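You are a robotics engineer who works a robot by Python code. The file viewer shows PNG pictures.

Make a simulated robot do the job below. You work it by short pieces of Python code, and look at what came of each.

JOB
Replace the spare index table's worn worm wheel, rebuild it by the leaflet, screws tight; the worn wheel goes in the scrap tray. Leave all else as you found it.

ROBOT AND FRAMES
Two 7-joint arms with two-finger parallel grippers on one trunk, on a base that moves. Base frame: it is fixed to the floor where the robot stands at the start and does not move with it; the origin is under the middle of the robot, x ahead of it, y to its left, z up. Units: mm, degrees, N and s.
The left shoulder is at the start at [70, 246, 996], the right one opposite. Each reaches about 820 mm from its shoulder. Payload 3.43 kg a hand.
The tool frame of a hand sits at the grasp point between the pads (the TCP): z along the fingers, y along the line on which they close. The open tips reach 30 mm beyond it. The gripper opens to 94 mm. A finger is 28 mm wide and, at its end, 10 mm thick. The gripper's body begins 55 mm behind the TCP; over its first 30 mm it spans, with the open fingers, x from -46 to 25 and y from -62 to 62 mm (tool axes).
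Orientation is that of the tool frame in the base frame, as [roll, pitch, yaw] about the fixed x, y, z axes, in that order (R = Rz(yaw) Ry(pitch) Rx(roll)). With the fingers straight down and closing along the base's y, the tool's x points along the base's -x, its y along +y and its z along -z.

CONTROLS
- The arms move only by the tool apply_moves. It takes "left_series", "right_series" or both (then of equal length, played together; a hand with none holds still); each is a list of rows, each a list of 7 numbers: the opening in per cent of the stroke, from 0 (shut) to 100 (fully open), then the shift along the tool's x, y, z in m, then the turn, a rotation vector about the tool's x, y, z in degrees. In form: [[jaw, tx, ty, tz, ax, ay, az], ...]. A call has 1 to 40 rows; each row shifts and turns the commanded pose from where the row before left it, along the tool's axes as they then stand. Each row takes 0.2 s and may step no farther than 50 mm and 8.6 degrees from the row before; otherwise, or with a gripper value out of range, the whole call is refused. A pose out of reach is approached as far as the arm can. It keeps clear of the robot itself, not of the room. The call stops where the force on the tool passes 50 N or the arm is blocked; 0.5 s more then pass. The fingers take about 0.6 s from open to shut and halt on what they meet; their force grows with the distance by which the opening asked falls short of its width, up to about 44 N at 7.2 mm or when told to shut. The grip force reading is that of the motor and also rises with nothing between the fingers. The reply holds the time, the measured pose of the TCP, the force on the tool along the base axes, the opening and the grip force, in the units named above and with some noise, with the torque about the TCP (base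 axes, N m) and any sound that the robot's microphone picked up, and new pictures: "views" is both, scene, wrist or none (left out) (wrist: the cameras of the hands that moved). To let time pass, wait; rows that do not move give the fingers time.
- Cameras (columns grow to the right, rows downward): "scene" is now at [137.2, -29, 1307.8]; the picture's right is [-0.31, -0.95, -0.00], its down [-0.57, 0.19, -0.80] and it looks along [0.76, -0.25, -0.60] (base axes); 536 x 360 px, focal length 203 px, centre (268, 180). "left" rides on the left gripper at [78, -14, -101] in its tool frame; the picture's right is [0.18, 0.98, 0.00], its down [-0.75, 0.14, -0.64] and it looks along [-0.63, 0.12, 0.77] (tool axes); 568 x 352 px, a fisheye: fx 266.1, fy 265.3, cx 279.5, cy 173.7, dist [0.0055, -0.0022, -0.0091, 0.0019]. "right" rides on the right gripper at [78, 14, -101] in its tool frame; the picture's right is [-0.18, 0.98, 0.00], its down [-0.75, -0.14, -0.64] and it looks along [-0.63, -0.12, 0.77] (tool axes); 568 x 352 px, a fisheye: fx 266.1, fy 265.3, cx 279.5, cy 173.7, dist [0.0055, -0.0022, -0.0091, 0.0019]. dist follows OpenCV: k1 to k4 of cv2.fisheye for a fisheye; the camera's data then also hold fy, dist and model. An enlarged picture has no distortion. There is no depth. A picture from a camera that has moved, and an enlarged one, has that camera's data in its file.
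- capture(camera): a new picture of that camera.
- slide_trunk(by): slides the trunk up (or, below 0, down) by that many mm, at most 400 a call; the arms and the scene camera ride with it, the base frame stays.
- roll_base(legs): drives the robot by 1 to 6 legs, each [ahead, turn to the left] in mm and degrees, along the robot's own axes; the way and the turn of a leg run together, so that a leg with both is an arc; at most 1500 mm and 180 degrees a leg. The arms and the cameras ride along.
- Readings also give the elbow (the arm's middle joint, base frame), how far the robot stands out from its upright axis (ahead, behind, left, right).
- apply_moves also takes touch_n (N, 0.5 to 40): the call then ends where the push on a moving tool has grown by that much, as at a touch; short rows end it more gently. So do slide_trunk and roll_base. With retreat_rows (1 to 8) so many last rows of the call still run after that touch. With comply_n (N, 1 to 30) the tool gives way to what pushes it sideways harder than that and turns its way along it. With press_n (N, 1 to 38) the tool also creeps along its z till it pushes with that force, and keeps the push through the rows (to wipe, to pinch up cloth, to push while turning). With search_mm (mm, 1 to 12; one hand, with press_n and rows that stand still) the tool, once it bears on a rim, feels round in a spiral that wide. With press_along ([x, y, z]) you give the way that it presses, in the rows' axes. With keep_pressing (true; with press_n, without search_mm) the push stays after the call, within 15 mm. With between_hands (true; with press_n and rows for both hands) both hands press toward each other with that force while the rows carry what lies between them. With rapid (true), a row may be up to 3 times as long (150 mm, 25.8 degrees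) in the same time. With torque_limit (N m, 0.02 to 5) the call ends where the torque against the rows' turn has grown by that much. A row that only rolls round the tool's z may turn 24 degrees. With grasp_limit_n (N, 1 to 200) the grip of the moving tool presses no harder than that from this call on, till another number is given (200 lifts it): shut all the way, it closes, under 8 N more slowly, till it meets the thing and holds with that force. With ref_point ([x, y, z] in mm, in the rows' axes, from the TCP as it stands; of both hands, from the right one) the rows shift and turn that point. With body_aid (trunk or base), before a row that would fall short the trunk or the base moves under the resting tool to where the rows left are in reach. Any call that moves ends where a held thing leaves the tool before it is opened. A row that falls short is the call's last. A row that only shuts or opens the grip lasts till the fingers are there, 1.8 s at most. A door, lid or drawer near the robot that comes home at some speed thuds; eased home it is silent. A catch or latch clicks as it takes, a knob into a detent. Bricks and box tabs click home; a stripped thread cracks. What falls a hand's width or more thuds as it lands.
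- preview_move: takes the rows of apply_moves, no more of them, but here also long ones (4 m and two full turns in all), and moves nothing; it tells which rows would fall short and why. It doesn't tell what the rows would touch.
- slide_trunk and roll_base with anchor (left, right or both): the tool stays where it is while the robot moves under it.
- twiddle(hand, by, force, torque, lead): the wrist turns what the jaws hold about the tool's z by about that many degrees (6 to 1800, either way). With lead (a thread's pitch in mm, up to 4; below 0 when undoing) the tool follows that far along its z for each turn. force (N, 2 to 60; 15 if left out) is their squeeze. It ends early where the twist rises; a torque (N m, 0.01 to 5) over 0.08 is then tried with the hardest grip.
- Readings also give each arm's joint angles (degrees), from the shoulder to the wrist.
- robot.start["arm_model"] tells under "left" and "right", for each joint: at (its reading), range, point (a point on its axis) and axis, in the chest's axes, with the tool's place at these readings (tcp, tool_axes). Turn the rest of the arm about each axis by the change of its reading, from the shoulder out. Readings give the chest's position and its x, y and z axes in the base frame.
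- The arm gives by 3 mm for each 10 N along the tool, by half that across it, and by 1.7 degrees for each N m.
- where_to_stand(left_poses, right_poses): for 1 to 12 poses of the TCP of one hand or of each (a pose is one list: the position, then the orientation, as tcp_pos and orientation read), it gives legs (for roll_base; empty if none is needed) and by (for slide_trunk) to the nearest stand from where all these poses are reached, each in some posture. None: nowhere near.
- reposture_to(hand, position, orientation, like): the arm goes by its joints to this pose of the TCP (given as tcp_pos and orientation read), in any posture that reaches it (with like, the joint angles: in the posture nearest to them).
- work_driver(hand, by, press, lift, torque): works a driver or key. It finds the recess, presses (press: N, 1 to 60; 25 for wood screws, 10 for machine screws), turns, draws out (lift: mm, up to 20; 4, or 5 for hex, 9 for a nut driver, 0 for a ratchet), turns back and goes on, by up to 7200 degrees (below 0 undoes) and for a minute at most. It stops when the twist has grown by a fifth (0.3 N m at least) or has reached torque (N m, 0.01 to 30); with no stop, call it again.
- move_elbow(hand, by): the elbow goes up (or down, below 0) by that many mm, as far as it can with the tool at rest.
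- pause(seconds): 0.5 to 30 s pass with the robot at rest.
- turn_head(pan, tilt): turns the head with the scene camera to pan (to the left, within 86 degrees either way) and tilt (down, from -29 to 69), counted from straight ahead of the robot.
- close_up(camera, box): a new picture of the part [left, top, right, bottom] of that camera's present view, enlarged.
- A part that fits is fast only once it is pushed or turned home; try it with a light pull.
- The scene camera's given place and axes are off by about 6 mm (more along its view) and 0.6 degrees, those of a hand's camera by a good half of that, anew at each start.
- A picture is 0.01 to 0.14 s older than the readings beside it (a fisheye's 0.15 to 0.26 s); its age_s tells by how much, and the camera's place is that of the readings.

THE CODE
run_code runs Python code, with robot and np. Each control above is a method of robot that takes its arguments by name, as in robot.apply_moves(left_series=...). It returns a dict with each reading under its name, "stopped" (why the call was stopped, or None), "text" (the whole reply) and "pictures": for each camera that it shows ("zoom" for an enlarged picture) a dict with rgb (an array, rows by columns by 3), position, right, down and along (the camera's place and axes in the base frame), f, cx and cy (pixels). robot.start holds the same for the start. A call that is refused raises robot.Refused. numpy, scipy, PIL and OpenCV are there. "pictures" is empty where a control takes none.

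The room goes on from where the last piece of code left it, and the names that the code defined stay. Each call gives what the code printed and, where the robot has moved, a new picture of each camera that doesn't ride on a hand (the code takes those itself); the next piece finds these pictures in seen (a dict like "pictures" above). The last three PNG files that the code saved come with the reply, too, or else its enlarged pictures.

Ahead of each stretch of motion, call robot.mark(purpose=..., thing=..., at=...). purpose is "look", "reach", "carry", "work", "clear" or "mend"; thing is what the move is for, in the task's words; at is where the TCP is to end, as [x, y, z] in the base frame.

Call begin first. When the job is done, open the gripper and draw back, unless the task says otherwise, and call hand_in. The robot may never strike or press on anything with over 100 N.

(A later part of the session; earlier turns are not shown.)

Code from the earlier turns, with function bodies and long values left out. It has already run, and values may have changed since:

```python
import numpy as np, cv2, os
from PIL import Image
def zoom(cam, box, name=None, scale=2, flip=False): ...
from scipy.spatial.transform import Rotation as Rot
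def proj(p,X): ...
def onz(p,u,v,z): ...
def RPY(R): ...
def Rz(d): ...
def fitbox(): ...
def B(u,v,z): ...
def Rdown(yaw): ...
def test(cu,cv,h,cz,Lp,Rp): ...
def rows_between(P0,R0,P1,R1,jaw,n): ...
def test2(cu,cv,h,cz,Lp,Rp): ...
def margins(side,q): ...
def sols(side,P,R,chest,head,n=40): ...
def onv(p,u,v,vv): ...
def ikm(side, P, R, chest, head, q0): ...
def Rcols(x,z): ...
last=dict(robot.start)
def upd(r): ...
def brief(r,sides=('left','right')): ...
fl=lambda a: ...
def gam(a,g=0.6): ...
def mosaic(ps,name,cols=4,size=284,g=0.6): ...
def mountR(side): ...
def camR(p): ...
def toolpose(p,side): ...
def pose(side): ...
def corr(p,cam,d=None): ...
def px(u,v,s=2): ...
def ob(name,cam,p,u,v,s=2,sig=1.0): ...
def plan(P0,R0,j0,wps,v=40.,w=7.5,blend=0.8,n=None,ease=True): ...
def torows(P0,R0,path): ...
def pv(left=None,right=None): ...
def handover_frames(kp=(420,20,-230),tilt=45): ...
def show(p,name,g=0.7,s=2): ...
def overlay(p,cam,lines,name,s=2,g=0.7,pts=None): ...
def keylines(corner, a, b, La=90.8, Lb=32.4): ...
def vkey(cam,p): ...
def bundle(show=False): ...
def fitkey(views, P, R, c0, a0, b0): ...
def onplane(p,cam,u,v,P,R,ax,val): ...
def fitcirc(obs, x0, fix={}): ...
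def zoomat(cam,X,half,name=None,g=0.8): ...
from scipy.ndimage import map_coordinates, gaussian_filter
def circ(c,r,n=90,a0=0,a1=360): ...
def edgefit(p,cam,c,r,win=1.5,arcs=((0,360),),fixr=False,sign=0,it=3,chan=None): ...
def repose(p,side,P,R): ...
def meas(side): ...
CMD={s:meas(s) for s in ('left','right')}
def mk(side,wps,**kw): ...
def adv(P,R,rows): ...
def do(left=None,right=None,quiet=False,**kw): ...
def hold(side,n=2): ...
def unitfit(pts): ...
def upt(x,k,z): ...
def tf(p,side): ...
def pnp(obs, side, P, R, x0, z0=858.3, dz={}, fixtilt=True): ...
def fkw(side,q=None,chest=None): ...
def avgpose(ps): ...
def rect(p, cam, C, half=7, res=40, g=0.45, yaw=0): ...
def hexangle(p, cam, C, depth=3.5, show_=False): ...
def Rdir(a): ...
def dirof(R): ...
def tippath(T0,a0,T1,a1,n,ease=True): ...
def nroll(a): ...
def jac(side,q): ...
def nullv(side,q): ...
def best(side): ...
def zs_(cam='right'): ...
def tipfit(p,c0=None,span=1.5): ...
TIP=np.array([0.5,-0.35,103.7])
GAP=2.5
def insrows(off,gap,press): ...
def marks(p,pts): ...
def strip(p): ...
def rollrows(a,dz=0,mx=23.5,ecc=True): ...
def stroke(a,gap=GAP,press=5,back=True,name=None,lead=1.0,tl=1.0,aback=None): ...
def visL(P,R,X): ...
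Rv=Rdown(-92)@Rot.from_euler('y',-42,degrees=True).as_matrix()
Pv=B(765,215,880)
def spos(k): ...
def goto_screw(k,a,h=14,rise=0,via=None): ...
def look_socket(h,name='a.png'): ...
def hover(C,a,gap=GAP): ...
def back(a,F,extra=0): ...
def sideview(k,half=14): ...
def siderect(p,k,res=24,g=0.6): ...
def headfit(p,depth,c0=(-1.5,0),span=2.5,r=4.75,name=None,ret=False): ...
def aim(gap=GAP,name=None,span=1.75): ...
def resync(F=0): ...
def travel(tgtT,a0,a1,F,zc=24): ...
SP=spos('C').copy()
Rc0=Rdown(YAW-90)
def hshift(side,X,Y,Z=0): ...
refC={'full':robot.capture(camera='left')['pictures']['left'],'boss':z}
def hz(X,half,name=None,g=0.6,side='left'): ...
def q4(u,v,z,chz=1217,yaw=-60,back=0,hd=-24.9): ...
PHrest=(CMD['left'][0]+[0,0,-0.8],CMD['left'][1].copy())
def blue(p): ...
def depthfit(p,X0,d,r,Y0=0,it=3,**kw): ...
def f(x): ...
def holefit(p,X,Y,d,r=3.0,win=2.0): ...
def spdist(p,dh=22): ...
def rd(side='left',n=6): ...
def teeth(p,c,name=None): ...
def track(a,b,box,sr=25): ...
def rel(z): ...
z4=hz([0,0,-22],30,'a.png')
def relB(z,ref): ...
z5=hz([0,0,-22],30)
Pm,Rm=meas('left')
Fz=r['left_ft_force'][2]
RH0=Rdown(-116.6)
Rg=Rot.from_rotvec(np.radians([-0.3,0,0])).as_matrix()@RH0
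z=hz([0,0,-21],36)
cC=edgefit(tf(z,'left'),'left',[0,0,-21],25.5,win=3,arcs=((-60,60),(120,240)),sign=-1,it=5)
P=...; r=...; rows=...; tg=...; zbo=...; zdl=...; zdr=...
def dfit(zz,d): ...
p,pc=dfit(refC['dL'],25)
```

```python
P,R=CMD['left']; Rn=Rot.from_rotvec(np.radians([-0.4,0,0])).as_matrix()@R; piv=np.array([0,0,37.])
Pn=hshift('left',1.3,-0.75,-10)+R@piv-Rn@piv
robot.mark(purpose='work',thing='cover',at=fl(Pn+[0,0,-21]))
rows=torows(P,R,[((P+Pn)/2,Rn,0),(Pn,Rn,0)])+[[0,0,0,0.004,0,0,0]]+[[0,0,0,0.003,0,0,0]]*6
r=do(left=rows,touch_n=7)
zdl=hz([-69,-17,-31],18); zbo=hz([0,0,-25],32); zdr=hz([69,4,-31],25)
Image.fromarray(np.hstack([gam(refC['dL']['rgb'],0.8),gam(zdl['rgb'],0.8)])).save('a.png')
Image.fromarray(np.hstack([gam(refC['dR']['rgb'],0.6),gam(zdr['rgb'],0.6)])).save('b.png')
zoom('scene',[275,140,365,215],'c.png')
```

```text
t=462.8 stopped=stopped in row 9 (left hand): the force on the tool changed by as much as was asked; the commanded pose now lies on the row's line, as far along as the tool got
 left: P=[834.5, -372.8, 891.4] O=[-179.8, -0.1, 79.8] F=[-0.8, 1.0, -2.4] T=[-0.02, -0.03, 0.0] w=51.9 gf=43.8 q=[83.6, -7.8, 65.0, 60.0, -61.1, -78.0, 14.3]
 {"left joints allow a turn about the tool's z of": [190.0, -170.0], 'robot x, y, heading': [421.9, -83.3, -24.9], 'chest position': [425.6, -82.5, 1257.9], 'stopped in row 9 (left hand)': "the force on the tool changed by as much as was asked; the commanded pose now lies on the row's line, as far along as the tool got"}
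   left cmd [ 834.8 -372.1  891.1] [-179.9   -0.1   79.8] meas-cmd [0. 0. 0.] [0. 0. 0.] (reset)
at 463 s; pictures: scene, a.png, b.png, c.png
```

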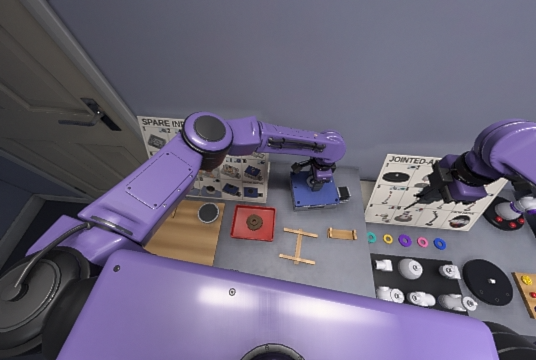

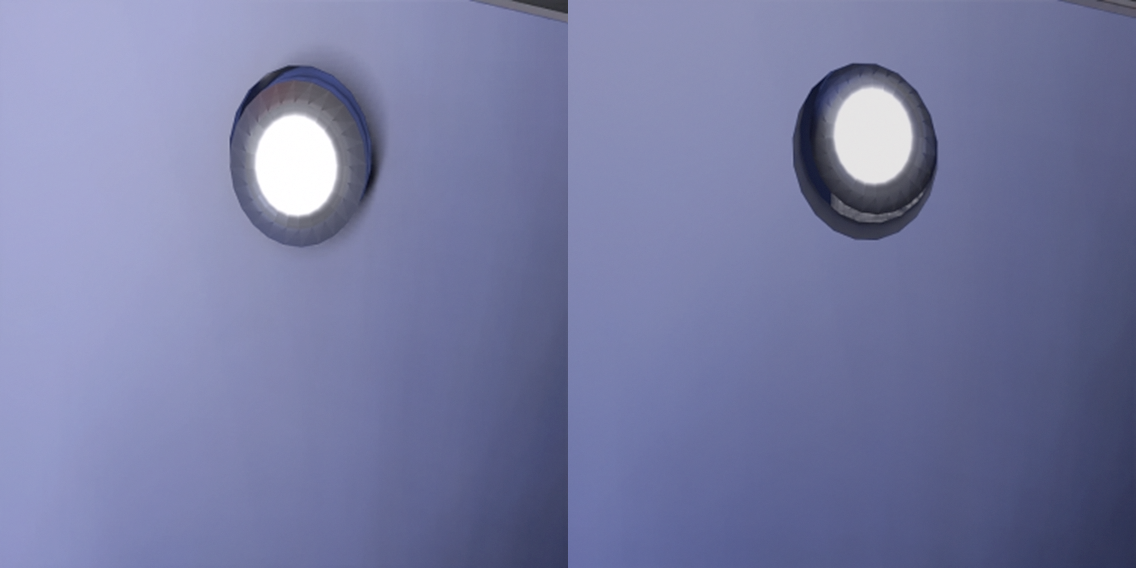

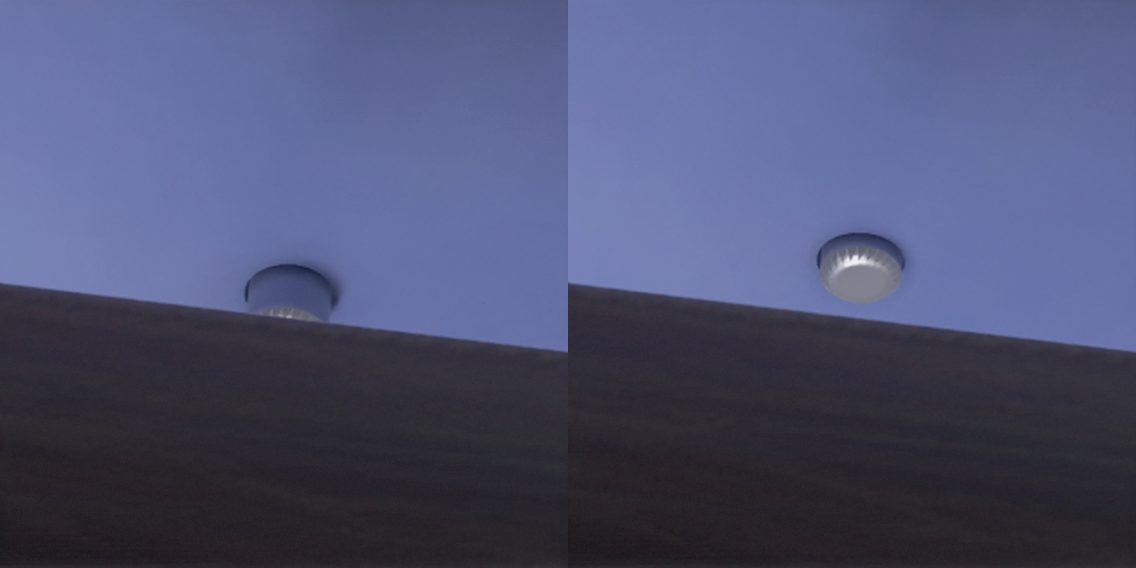

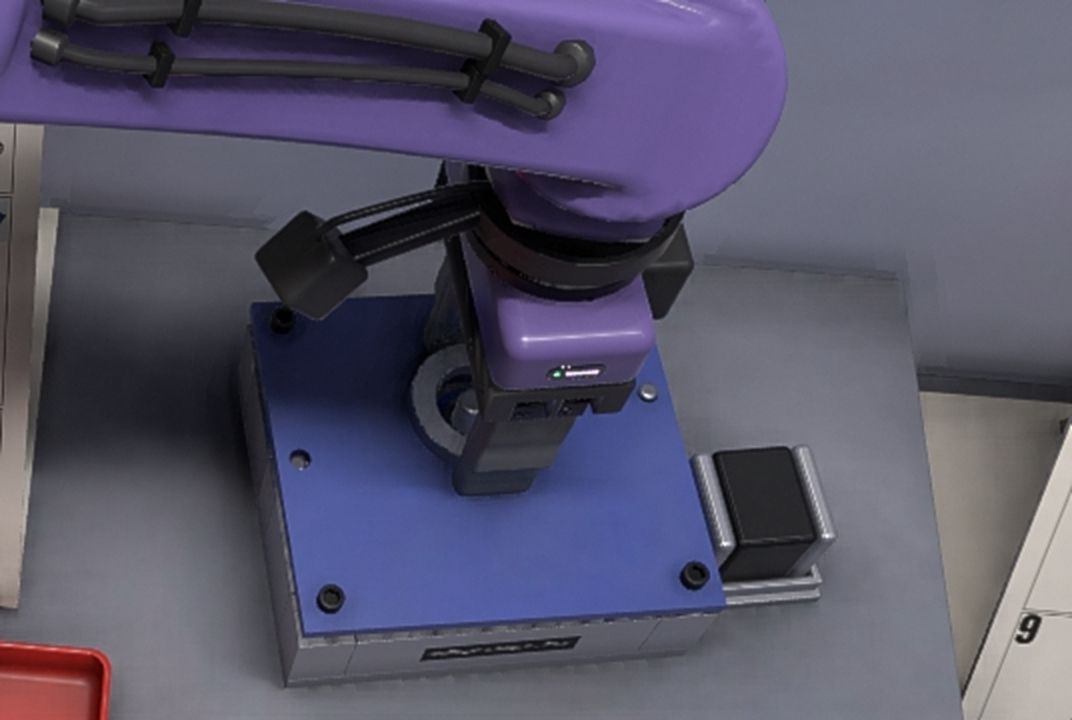

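```python
p,pc=dfit(zdl,0); print('hole',onz(pc,865.5-568,151.5,-28.5).round(2),'dowel',onz(pc,873.5-568,135,-33).round(2))
p,pc=dfit(refC['dL'],0); print('ref hole',onz(pc,301,151.5,-31).round(2),'dowel',onz(pc,296,165,-25).round(2))
show(zbo,'a.png',0.5)
p=tf(zbo,'left'); print(edgefit(p,'left',[-1,0,-21],25.5,win=2,arcs=((-60,60),(120,240)),sign=-1,it=5), edgefit(p,'left',[-1,0,-35],12.8,win=2,sign=-1,chan=blue(p),arcs=((30,90),(270,330)),it=5))
```

```text
hole [-71.35 -16.72 -28.5 ] dowel [-71.89 -16.46 -33.  ]
ref hole [-71.19 -16.57 -31.  ] dowel [-70.98 -16.63 -25.  ]
(array([ -1.29,  -0.26, -21.  ]), np.float64(24.98777723704089), 0.1407663385578637, 79) (array([ -1.96,  -0.17, -35.  ]), np.float64(12.850749944361146), 0.02002753762511933, 40)
at 463 s; pictures: a.png
```

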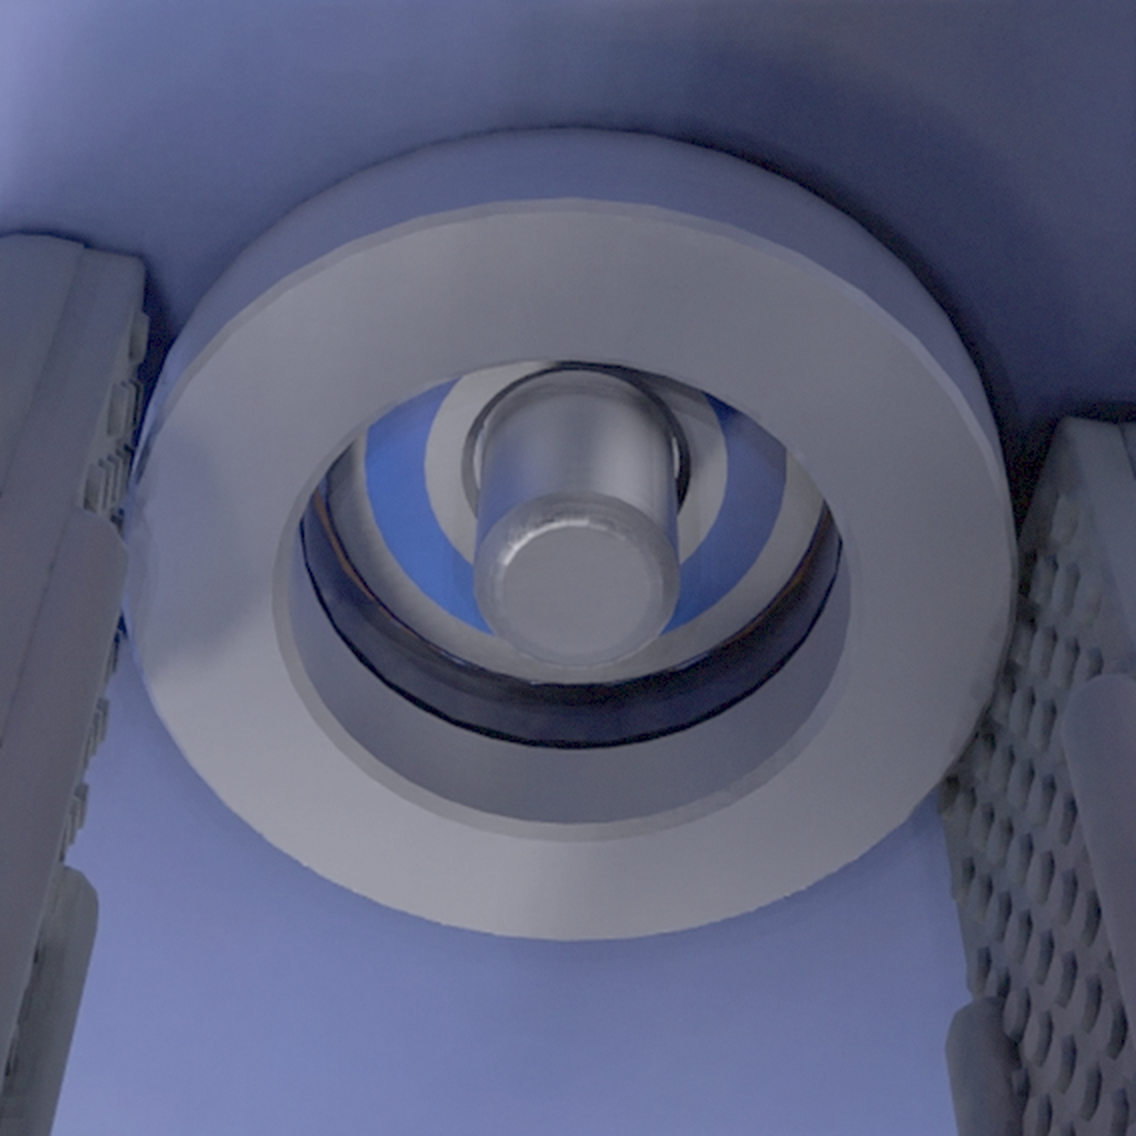

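```python
rows=[[0,0.0009,0.00035,-0.0003,0,0,0],[0,0.00045,0,0.0003,0,-0.75,0],[0,0.00045,0,0.001,0,-0.75,0]]+[[0,0,0,0.002,0,0,0]]*4
r=do(left=rows,touch_n=8)
zdl=hz([-69,-17,-31],18); zbo=hz([0,0,-25],32); zdr=hz([69,4,-31],25)
Image.fromarray(np.hstack([gam(refC['dL']['rgb'],0.8),gam(zdl['rgb'],0.8)])).save('a.png')
Image.fromarray(np.hstack([gam(refC['dR']['rgb'],0.6),gam(zdr['rgb'],0.6)])).save('b.png')
zoom('scene',[275,140,365,215],'c.png')
```

```text
t=464.6 stopped=None
 left: P=[835.0, -371.5, 884.0] O=[-179.7, 1.8, 79.8] F=[0.0, -1.2, 1.6] T=[-0.11, 0.12, 0.05] w=51.9 gf=43.8 q=[83.1, -6.4, 64.7, 61.4, -62.7, -74.8, 13.3]
 {"left joints allow a turn about the tool's z of": [190.0, -170.0], 'robot x, y, heading': [421.9, -83.3, -24.9], 'chest position': [425.5, -82.5, 1258.2]}
   left cmd [ 835.4 -370.6  882.1] [-179.9    1.4   79.8] meas-cmd [-1.1 -0.3  1.7] [-0.34  0.16 -0.01]
at 465 s; pictures: scene, a.png, b.png, c.png
```

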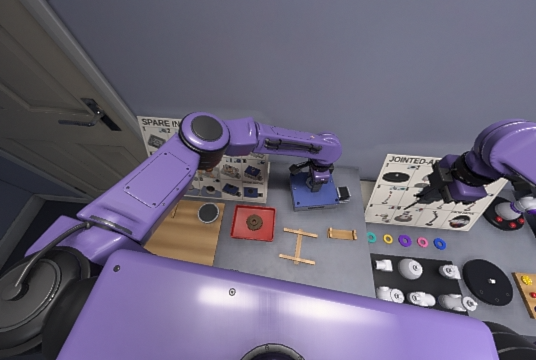

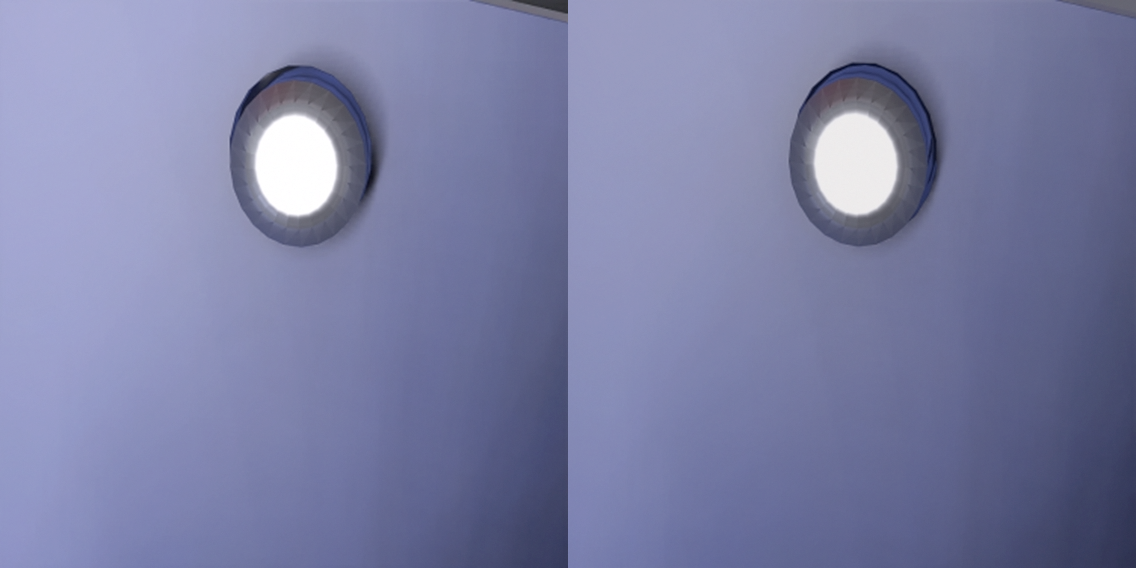

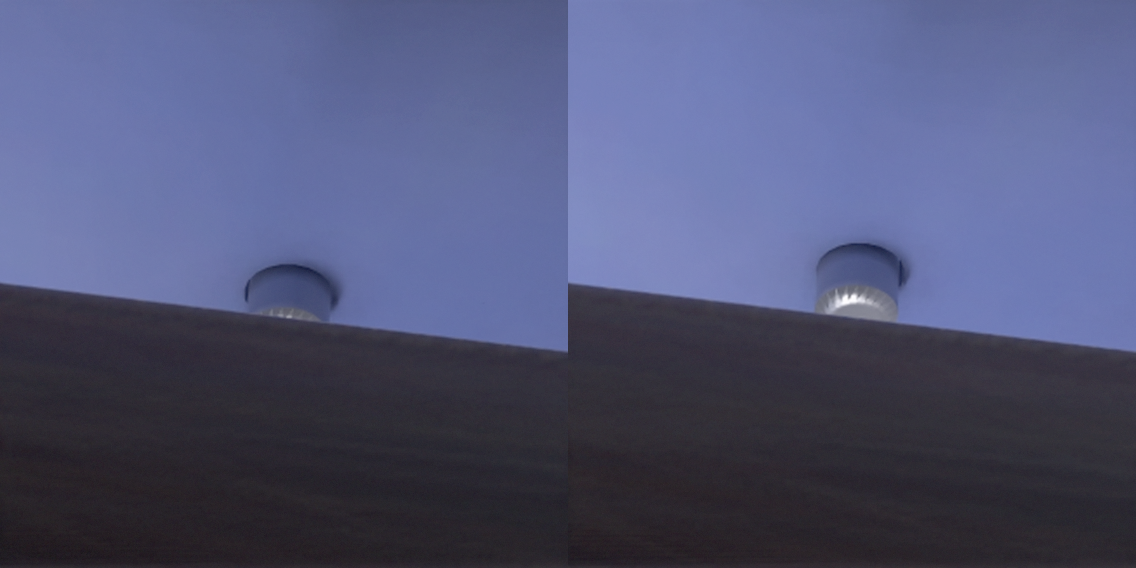

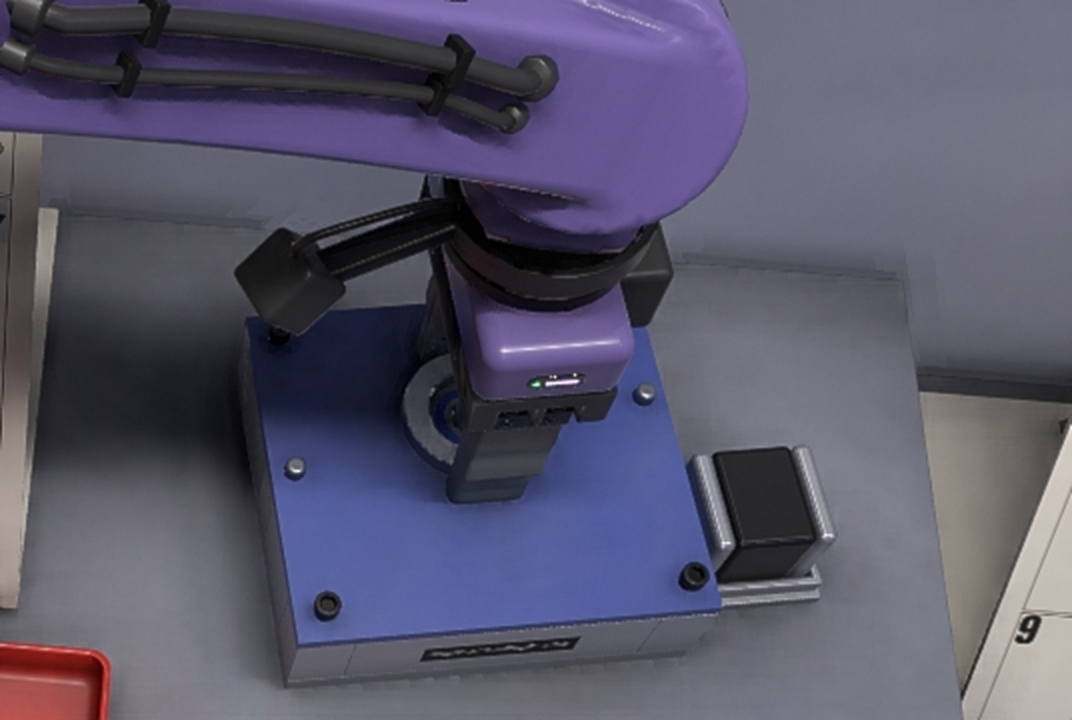

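```python
r=do(left=[[0,0,0,0.003,0,0,0]]*2+hold('left',2))
zdl=hz([-69,-17,-31],18); zbo=zoom('left',[200,70,360,200]); zdr=hz([69,4,-31],25)
Image.fromarray(np.hstack([gam(refC['boss']['rgb'],0.5),gam(zbo['rgb'],0.5)])).save('a.png')
robot.mark(purpose='clear',thing='cover',at=fl(CMD['left'][0]+[0,0,40]))
r=do(left=[[0,0,0,-0.006,0,0,0],[70,0,0,-0.001,0,0,0]],quiet=True)
print(r['left_grip_width'],r['left_ft_force'])
```

```text
t=465.5 stopped=None
 left: P=[834.8, -371.5, 883.9] O=[-179.9, 1.8, 79.7] F=[-0.4, -0.3, 17.3] T=[0.05, 0.09, -0.02] w=51.9 gf=44.2 q=[82.9, -6.7, 64.5, 60.8, -62.6, -74.7, 13.0]
 {"left joints allow a turn about the tool's z of": [190.0, -170.0], 'robot x, y, heading': [421.9, -83.3, -24.9], 'chest position': [423.1, -80.4, 1260.0]}{'left_mean force': [0.76, -0.73, 15.87], 'right_mean force': [-0.22, 0.18, 0.39]}
   left cmd [ 835.3 -370.8  876.1] [-179.9    1.4   79.8] meas-cmd [-1.2 -0.1  7.6] [-0.4   0.   -0.06] 
65.4 [0.0, -1.0, 2.8]
at 466 s; pictures: scene, a.png
```

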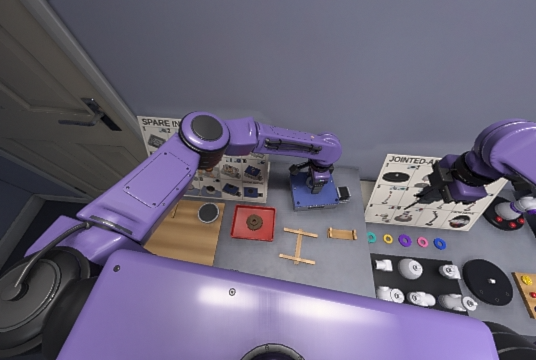

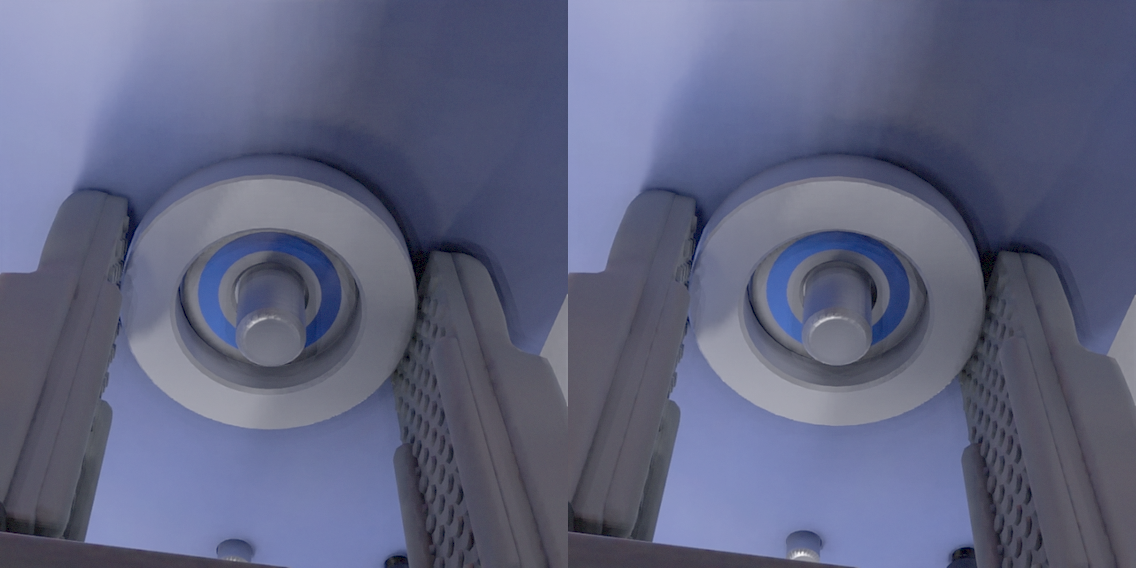

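```python
P,R=CMD['left']
ll=mk('left',[(P+[0,0,42],Rc0,72,16),([SP[0],SP[1]+70,948],Rc0,80,34),(Pv+[0,-20,45],Rv,100,36),(Pv,Rv,100,20)])
Rs=Rdir(381); tgR=spos('FL')+[0,0,4+16]-Rs@TIP
P,R=CMD['right']
rr=mk('right',[((P+tgR)/2+[-20,-20,0],Rdir(318),0,30),(tgR+[0,0,8],Rdir(376),0,30),(tgR,Rs,0,8)],w=8.2)
robot.mark(purpose='reach',thing='front left screw',at=fl(tgR))
print(len(ll),len(rr))
if pv(left=ll,right=rr):
    r=do(left=ll,right=rr); print(r['right_elbow'])
    C,ha=look_socket(16)
    Image.fromarray(np.hstack([siderect(sideview(k),k,res=16) for k in ('FL','FR','BL','BR')])).save('c.png')
```

```text
16 18
preview 18 rows: every row is in reach
t=470.6 stopped=None
 left: P=[790.8, -57.9, 878.7] O=[-179.8, 42.0, 88.5] F=[0.0, 0.1, -0.4] T=[-0.01, -0.02, 0.03] w=92.4 gf=0.0 q=[81.3, 77.5, 46.9, 130.7, -127.9, -15.0, 5.0]
 right: P=[773.5, -289.2, 983.9] O=[-179.8, 0.0, 20.9] F=[-0.1, -0.2, -0.2] T=[-0.01, -0.02, -0.03] w=4.3 gf=43.9 q=[91.9, 28.9, 73.8, 112.2, -67.8, -89.5, -115.8]
 {"left joints allow a turn about the tool's z of": [210.0, -180.0], "right joints allow a turn about the tool's z of": [340.0, -60.0], 'robot x, y, heading': [421.9, -83.3, -24.9], 'chest position': [425.9, -81.4, 1261.0]}
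   left cmd [792.4 -59.6 880. ] [180.  42.  88.] meas-cmd [-1.7  0.5 -1.6] [0.04 0.11 0.4 ] 
   right cmd [ 775.4 -291.6  981.7] [180.   0.  21.] meas-cmd [-1.9  3.1  1.7] [ 0.2 -0.  -0.1] 
[581.9, -550.3, 1259.9]
off [1.62 2.94] 3.94 hex (np.float64(2.4530355345417645), np.float64(41.0), np.float64(4.5), 2.55) tip (array([-2.6 , -0.32]), np.float64(6.23))
at 471 s; pictures: scene, a.png, b.png, c.png
```

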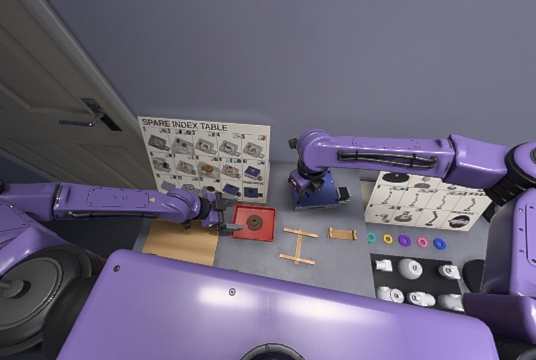

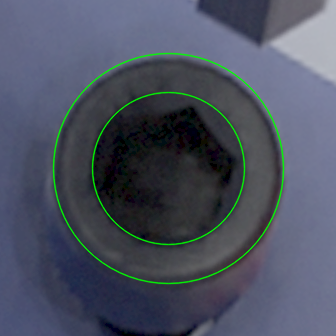

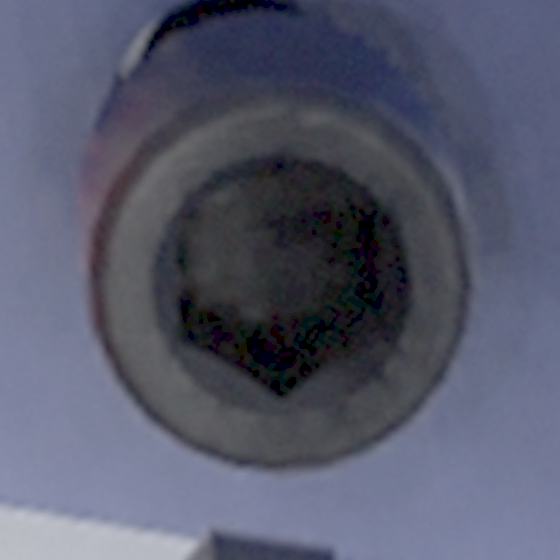

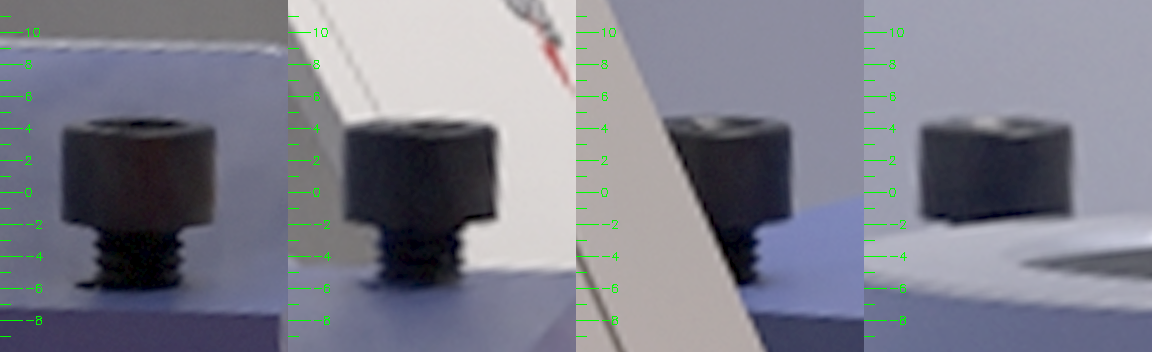

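```python
def siderect2(p,k,res=14,g=0.7,z1=30,z0=-10,w=10):
    pc=corr(p,'left'); C=spos(k); d=C-pc['position']; d[2]=0; d/=np.linalg.norm(d); e=np.cross(d,[0,0,1.])
    a=np.arange(-w,w,1/res); z=np.arange(z1,z0,-1/res); A,Zz=np.meshgrid(a,z)
    X=C+A.ravel()[:,None]*e+Zz.ravel()[:,None]*np.array([0,0,1.]); q=proj(pc,X).astype(np.float32).reshape(*A.shape,2)
    im=gam(cv2.remap(p['rgb'],q[...,0],q[...,1],cv2.INTER_CUBIC),g)
    for zz in range(z0,z1): cv2.line(im,(0,int((z1-zz)*res)),(22 if zz%2==0 else 10,int((z1-zz)*res)),(0,255,0),1)
    for zz in range(z0+2,z1,2): cv2.putText(im,str(zz),(24,int((z1-zz)*res)+4),0,0.4,(0,255,0),1)
    return im
def tall(k): return siderect2(zoomat('left',spos(k)+[0,0,10],24),k,res=20)
def sockview(h,off,n=4):
    ims=[]
    for i in range(n):
        p=zoom('right',[262,52,302,96]); ims.append(rect(tf(p,'right'),'right',[-(TIP[0]+off[0]),TIP[1]+off[1],-(TIP[2]+h)],half=6,res=50,g=0).astype(float))
    a=np.mean(ims,0); a=gaussian_filter(a,(2,2,0)); im=(255*np.clip(a/np.percentile(a[150:450,150:450],99),0,1)**0.6).astype(np.uint8)
    for t in range(0,360,10):
        f=lambda r:(int(300-r*50*np.sin(np.radians(t))),int(300-r*50*np.cos(np.radians(t))))
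        cv2.line(im,f(3.5),f(4.4 if t%60==0 else 3.9),(0,255,0) if t%60==0 else (255,255,0),1,cv2.LINE_AA)
    return im
Image.fromarray(tall('FL')).save('a.png'); Image.fromarray(sockview(16,(1.62,2.94))).save('b.png')
```

```text
at 471 s; pictures: a.png, b.png
```

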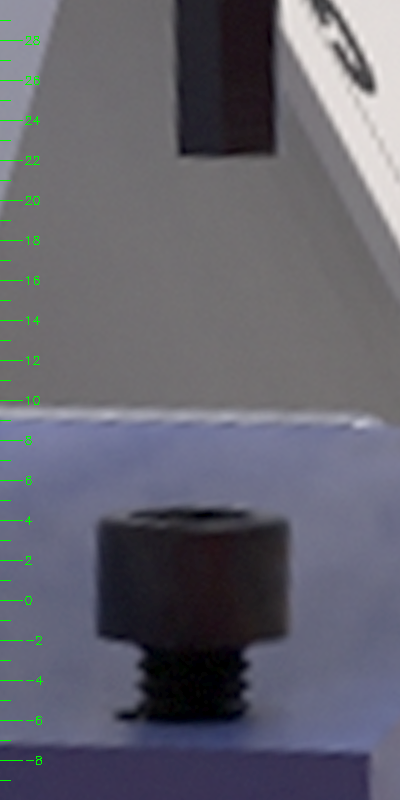

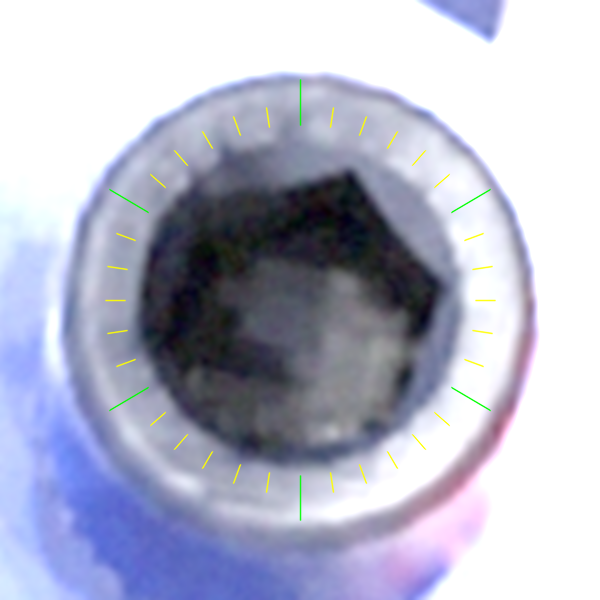

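```python
TIP[:2]=[-2.6,-0.4]
def locate(h,name=None):
    p=zoom('right',[262,52,302,96]); off,sc=headfit(p,TIP[2]+h,c0=(-TIP[0],TIP[1]),span=3.75,name=name)
    P,R=CMD['right']; print('off',off,sc); return P+R@np.array([TIP[0]+off[0],TIP[1]+off[1],TIP[2]+h]),off
C,off=locate(18.1)
r=hover(C,420); print(r['right_joint angles'],r['right_elbow'])
print(aim(name='a.png'),TIP); Image.fromarray(siderect(sideview('FL'),'FL')).save('b.png')
```

```text
off [0.88 2.56] 3.99
[85.6, 29.2, 77.3, 110.7, -71.0, -92.8, -154.2] [575.3, -550.5, 1236.3]
(array([ 0.06, -0.38]), np.float64(3.55)) [ -2.48  -0.33 103.7 ]
at 472 s; pictures: scene, a.png, b.png
```

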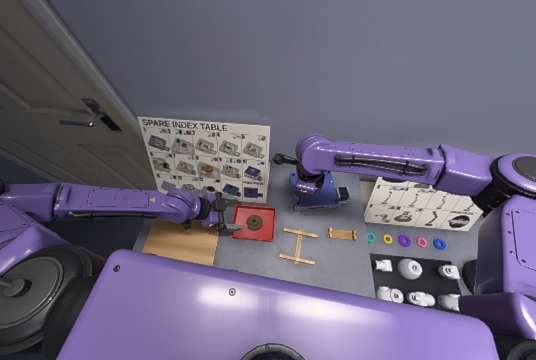

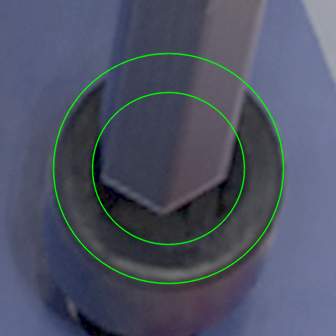

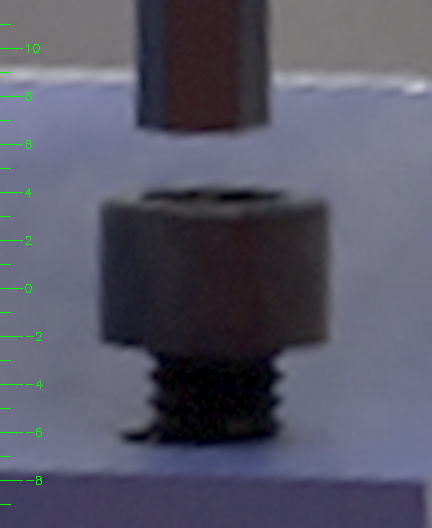

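```python
robot.mark(purpose='work',thing='front left screw',at=fl(CMD['right'][0]+[0,0,-7]))
z=stroke(-300,gap=2.9,press=6,back=False,name='a.png',tl=0.35); brief(last,[])
Image.fromarray(siderect(sideview('FL'),'FL')).save('b.png')
```

```text
t=476.2 tip=[-2.44 -0.31] aim=[-0.12 -0.44] F=[-0.09 -0.67  8.13] Tz=0.01 floor=960.02 zread=960.9 in=[-0.06 -0.31] w=4.3 q7=131.1 el=1373.8  []
t=476.2 stopped=None
 {'robot x, y, heading': [421.9, -83.3, -24.9], 'chest position': [424.1, -80.5, 1260.5], 'arm_model': {'left': {'at': [154.11, -8.48, 32.78, 79.42, 18.57, -88.6, 61.05], 'range': [[-66.0, 170.0], [-23.0, 147.0], [-147.0, 147.0], [2.0, 144.0], [-164.0, 164.0], [-164.0, 164.0], [-172.0, 172.0]], 'point': [[69.9, 177.2, 0.1], [69.9, 246.4, 0.1], [107.4, 233.6, 77.3], [216.3, 187.8, 244.7], [309.4, 127.2, 244.3], [488.7, 1.3, 183.4], [488.7, 1.3, 128.4]], 'axis': [[0.0, -1.0, 0.0001], [-0.8997, 0.0, 0.4366], [-0.4318, 0.1474, -0.8898], [0.5412, 0.8315, -0.1249], [-0.7885, 0.5535, 0.268], [-0.7582, -0.4185, 0.5001], [-0.0004, 0.0004, 1.0]], 'slides': [False, False, False, False, False, False, False], 'tcp': [488.8, 1.2, -6.6], 'tool_axes': [[-1.0, 0.0005, -0.0004], [0.0005, 1.0, -0.0004], [0.0004, -0.0004, -1.0]]}, 'right': {'at': [169.6, -19.82, -45.35, 109.55, 49.76, -93.37, -21.58], 'range': [[-66.0, 170.0], [-23.0, 147.0], [-147.0, 147.0], [2.0, 144.0], [-164.0, 164.0], [-164.0, 164.0], [-172.0, 172.0]], 'point': [[69.9, -177.0, 0.1], [69.9, -246.2, 0.1], [84.6, -216.7, 80.5], [140.8, -167.8, 271.3], [220.9, -244.6, 276.3], [365.4, -413.9, 229.6], [365.5, -413.9, 174.6]], 'axis': [[0.0, -1.0, 0.0001], [0.9836, 0.0, -0.1804], [0.1697, 0.3392, 0.9253], [0.6568, 0.6611, -0.3628], [0.6356, -0.7442, -0.2054], [-0.3177, -0.8053, -0.5005], [0.0011, 0.0, -1.0]], 'slides': [False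, False, False, False, False, False, False], 'tcp': [365.6, -413.9, 39.6], 'tool_axes': [[-1.0, -0.0004, -0.0011], [-0.0004, 1.0, 0.0], [0.0011, 0.0, -1.0]]}}, "left joints allow a turn about the tool's z of": [210.0, -180.0], "right joints allow a turn about the tool's z of": [80.0, -320.0], 'stopped in row 5 (left hand)': "the force on the tool changed by as much as was asked; the commanded pose now lies on the row's line, as far along as the tool got", 'turned': 0.0, 'stopped in row 4 (left hand)': "the force on the tool changed by as much as was asked; the commanded pose now lies on the row's line, as far along as the tool got", 'stopped in row 9 (left hand)': "the force on the tool changed by as much as was asked; the commanded pose now lies on the row's line, as far along as the tool got"}{'left_mean force': [-0.07, 0.22, -0.4], 'right_mean force': [-0.09, -0.67, 8.13]}
at 476 s; pictures: scene, a.png, b.png
```

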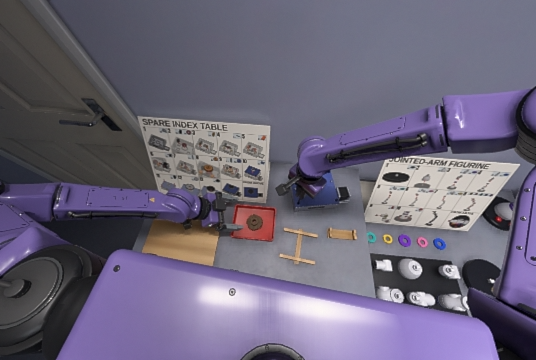

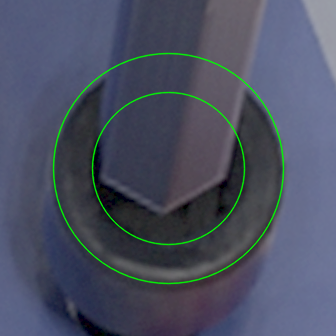

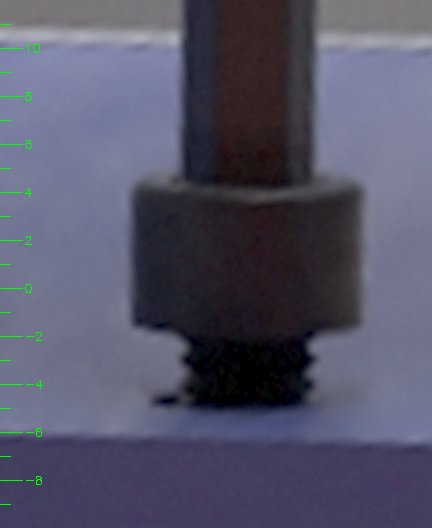

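```python
back(-300,8.1)
ims=[]
for i in range(3):
    z=stroke(-300,name='a.png',back=(i<2),tl=0.35)
    if z is None: break
    ims.append(siderect(sideview('FL'),'FL',res=20))
if ims: Image.fromarray(np.hstack(ims)).save('b.png')
```

```text
t=484.0 tip=[-2.39 -0.36] aim=[-0.44 -0.25] F=[0.46 0.01 5.76] Tz=0.04 floor=959.49 zread=960.7 in=[-0.25  0.12] w=4.3 q7=133.1 el=1359.4  []
t=491.9 tip=[-2.44 -0.27] aim=[-0.12  0.19] F=[-0.36  0.28  5.33] Tz=0.02 floor=958.80 zread=960.1 in=[-0.12 -0.13] w=4.3 q7=135.3 el=1350.5  []
t=499.8 tip=[-2.39 -0.25] aim=[ 0.   -0.19] F=[ 0.33 -0.17  6.87] Tz=0.01 floor=958.75 zread=958.4 in=[-0.19 -0.12] w=4.3 q7=136.6 el=1334.7  []
at 500 s; pictures: scene, a.png, b.png
```

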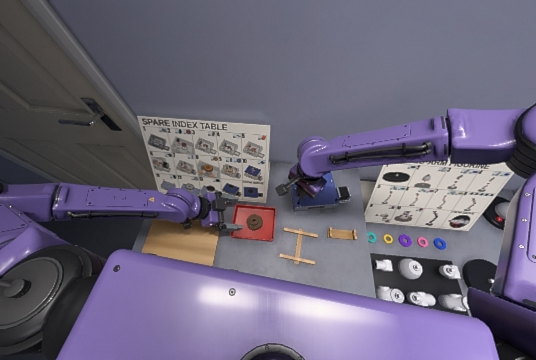

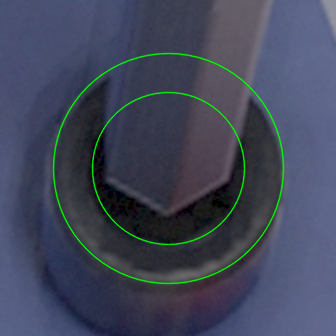

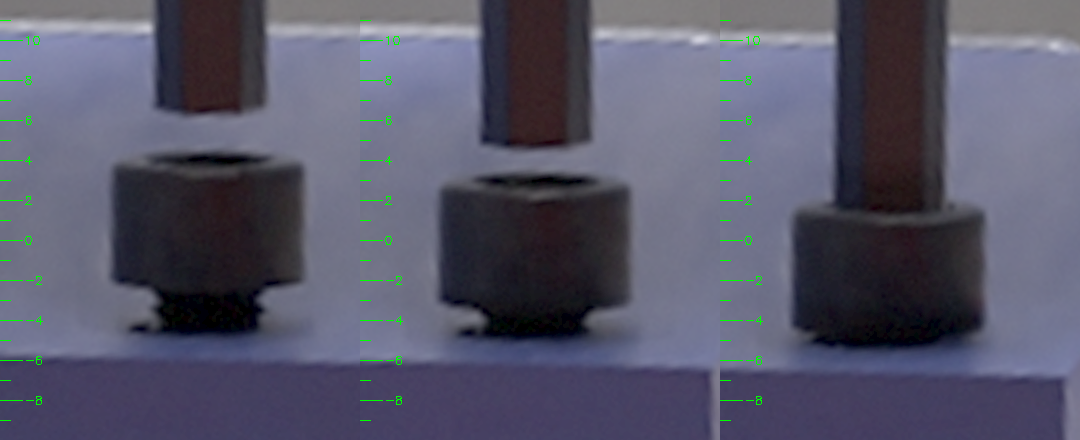

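```python
def slowrows(a,step):
    n=max(int(round(abs(a)/step)),1); e=np.array([TIP[0],TIP[1],0]); t=e-Rz(-a/n)@e
    return [[0,float(t[0]/1000),float(t[1]/1000),float(-a/n/360/1000),0,0,float(-a/n)]]*n
def rdir():
    R=meas('right')[1]; return np.degrees(np.arctan2(R[1,0],R[0,0]))%360
def finish(af,asl,tl=0.4,step=5,gap=GAP,press=7):
    off,sc=aim(gap,'a.png')
    if np.abs(off).max()>1.9: print('aim off',off,sc); return None
    rows=insrows(off*0.9,gap,press)+(rollrows(-af,dz=-af/360) if af else [])+slowrows(-asl,step)
    print(len(rows),'rows, aim',off); d0=rdir()
    r=do(right=rows,quiet=True,torque_limit=tl)
    print(r['time_s'],r['stopped'],'turned',round((d0-rdir())%360,1),'F',r['right_ft_force'],'T',r['right_torque'],'w',r['right_grip_width'],{k:v for k,v in r.items() if k in('turned','sound','sounds','heard')})
    return r
back(-300,6.9)
r=finish(190,110)
print(r['text'][:600])
Image.fromarray(siderect(sideview('FL'),'FL')).save('b.png'); zoom('right',[232,50,332,150],'c.png',scale=1.4)
```

```text
36 rows, aim [ 0.88 -0.37]
512.8 stopped in row 36 (right hand): the torque grew by the amount asked; the commanded pose is now the measured one turned 291.7 F [-0.3, 0.4, 0.3] T [0.0, 0.06, 0.13] w 4.3 {}
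time_s: 512.8
left_tcp_pos: [789.2, -58.9, 879.2]
left_orientation: [-179.7, 42.0, 88.5]
left_ft_force: [-0.9, 0.1, 1.0]
left_torque: [0.01, -0.01, 0.0]
left_grip_width: 92.4
left_grip_force: 0.0
left_joint angles: [80.7, 77.8, 47.7, 130.9, -126.7, -15.4, 4.0]
left_elbow: [780.9, 331.1, 1227.0]
right_tcp_pos: [772.8, -290.0, 959.1]
right_orientation: [-179.6, 0.0, 128.1]
right_ft_force: [-0.3, 0.4, 0.3]
right_torque: [0.0, 0.06, 0.13]
right_grip_width: 4.3
right_grip_force: 43.1
right_joint angles: [106.6, 20.3, 55.2, 110.7, -65.2, -68.6, 129.7]
right_elbow: [600.3, -519.6, 1321.2]
right joint
at 513 s; pictures: scene, a.png, b.png, c.png
```

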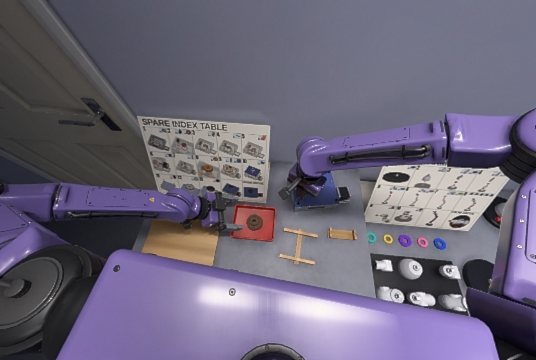

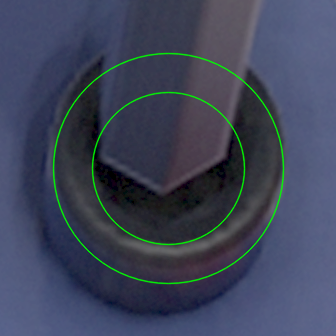

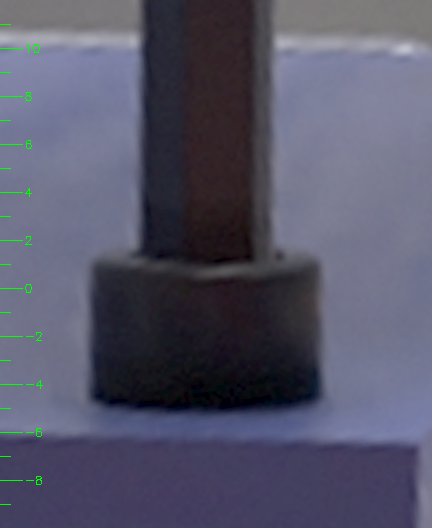

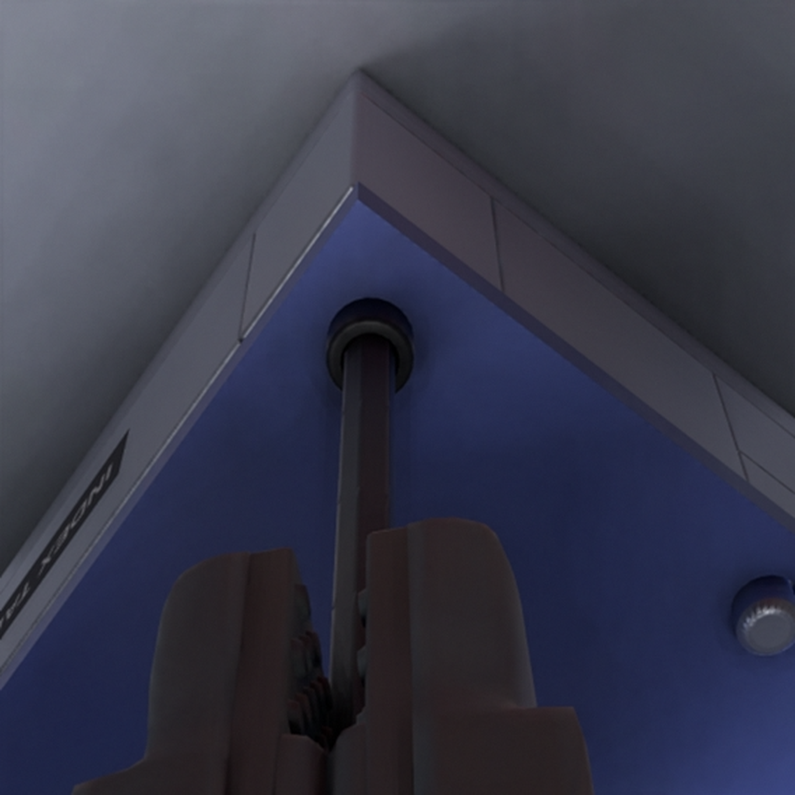

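```python
def snug(T=0.65,step=1.5,n=10,pre=0.002):
    d0=rdir(); out=[]
    for i in range(n):
        rows=slowrows(-step,step)
        if i==0: rows=[[rows[0][0],rows[0][1],rows[0][2],pre]+rows[0][4:]]
        r=do(right=rows,quiet=True)
        out.append((round((d0-rdir()+180)%360-180,1),r['right_torque'][2],r['right_grip_width']))
        if r['right_torque'][2]>T or r['right_grip_width']>5.2 or r['stopped']: break
    print(out,r['right_ft_force'],r['time_s'],[ (k,r[k]) for k in r if 'sound' in k or 'hear' in k]); return r
r=snug()
Image.fromarray(siderect(sideview('FL'),'FL')).save('b.png'); print(tipfit(zs_()))
```

```text
[(np.float64(1.2), 0.35, 4.4), (np.float64(2.7), 0.4, 4.3), (np.float64(3.9), 0.4, 4.3), (np.float64(5.6), 0.44, 4.3), (np.float64(6.9), 0.48, 4.3), (np.float64(8.5), 0.49, 4.3), (np.float64(9.6), 0.49, 4.4), (np.float64(11.1), 0.5, 4.4), (np.float64(12.7), 0.47, 4.4), (np.float64(14.2), 0.57, 4.4)] [-0.7, -2.5, 5.5] 518.2 []
(array([-1.36, -0.15]), np.float64(2.92))
at 518 s; pictures: scene, b.png
```

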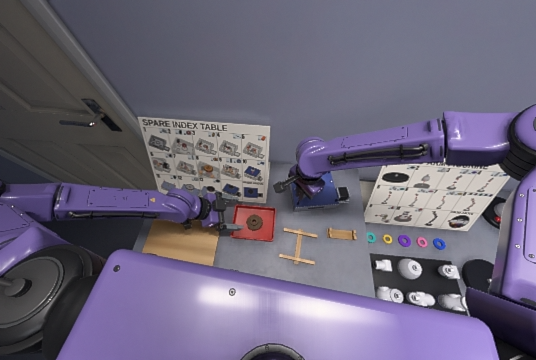

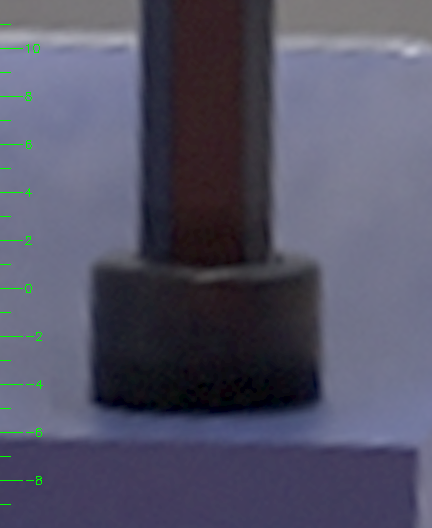

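```python
r=snug(T=0.88,step=4,n=8,pre=0)
Image.fromarray(siderect(sideview('FL'),'FL')).save('b.png'); zoom('right',[232,50,332,150],'c.png',scale=1.4)
```

```text
[(np.float64(3.9), 0.61, 4.6), (np.float64(7.7), 0.63, 4.6), (np.float64(11.8), 0.67, 5.0), (np.float64(15.9), 0.66, 5.9)] [-1.6, -1.6, 6.0] 520.7 []
at 521 s; pictures: scene, b.png, c.png
```

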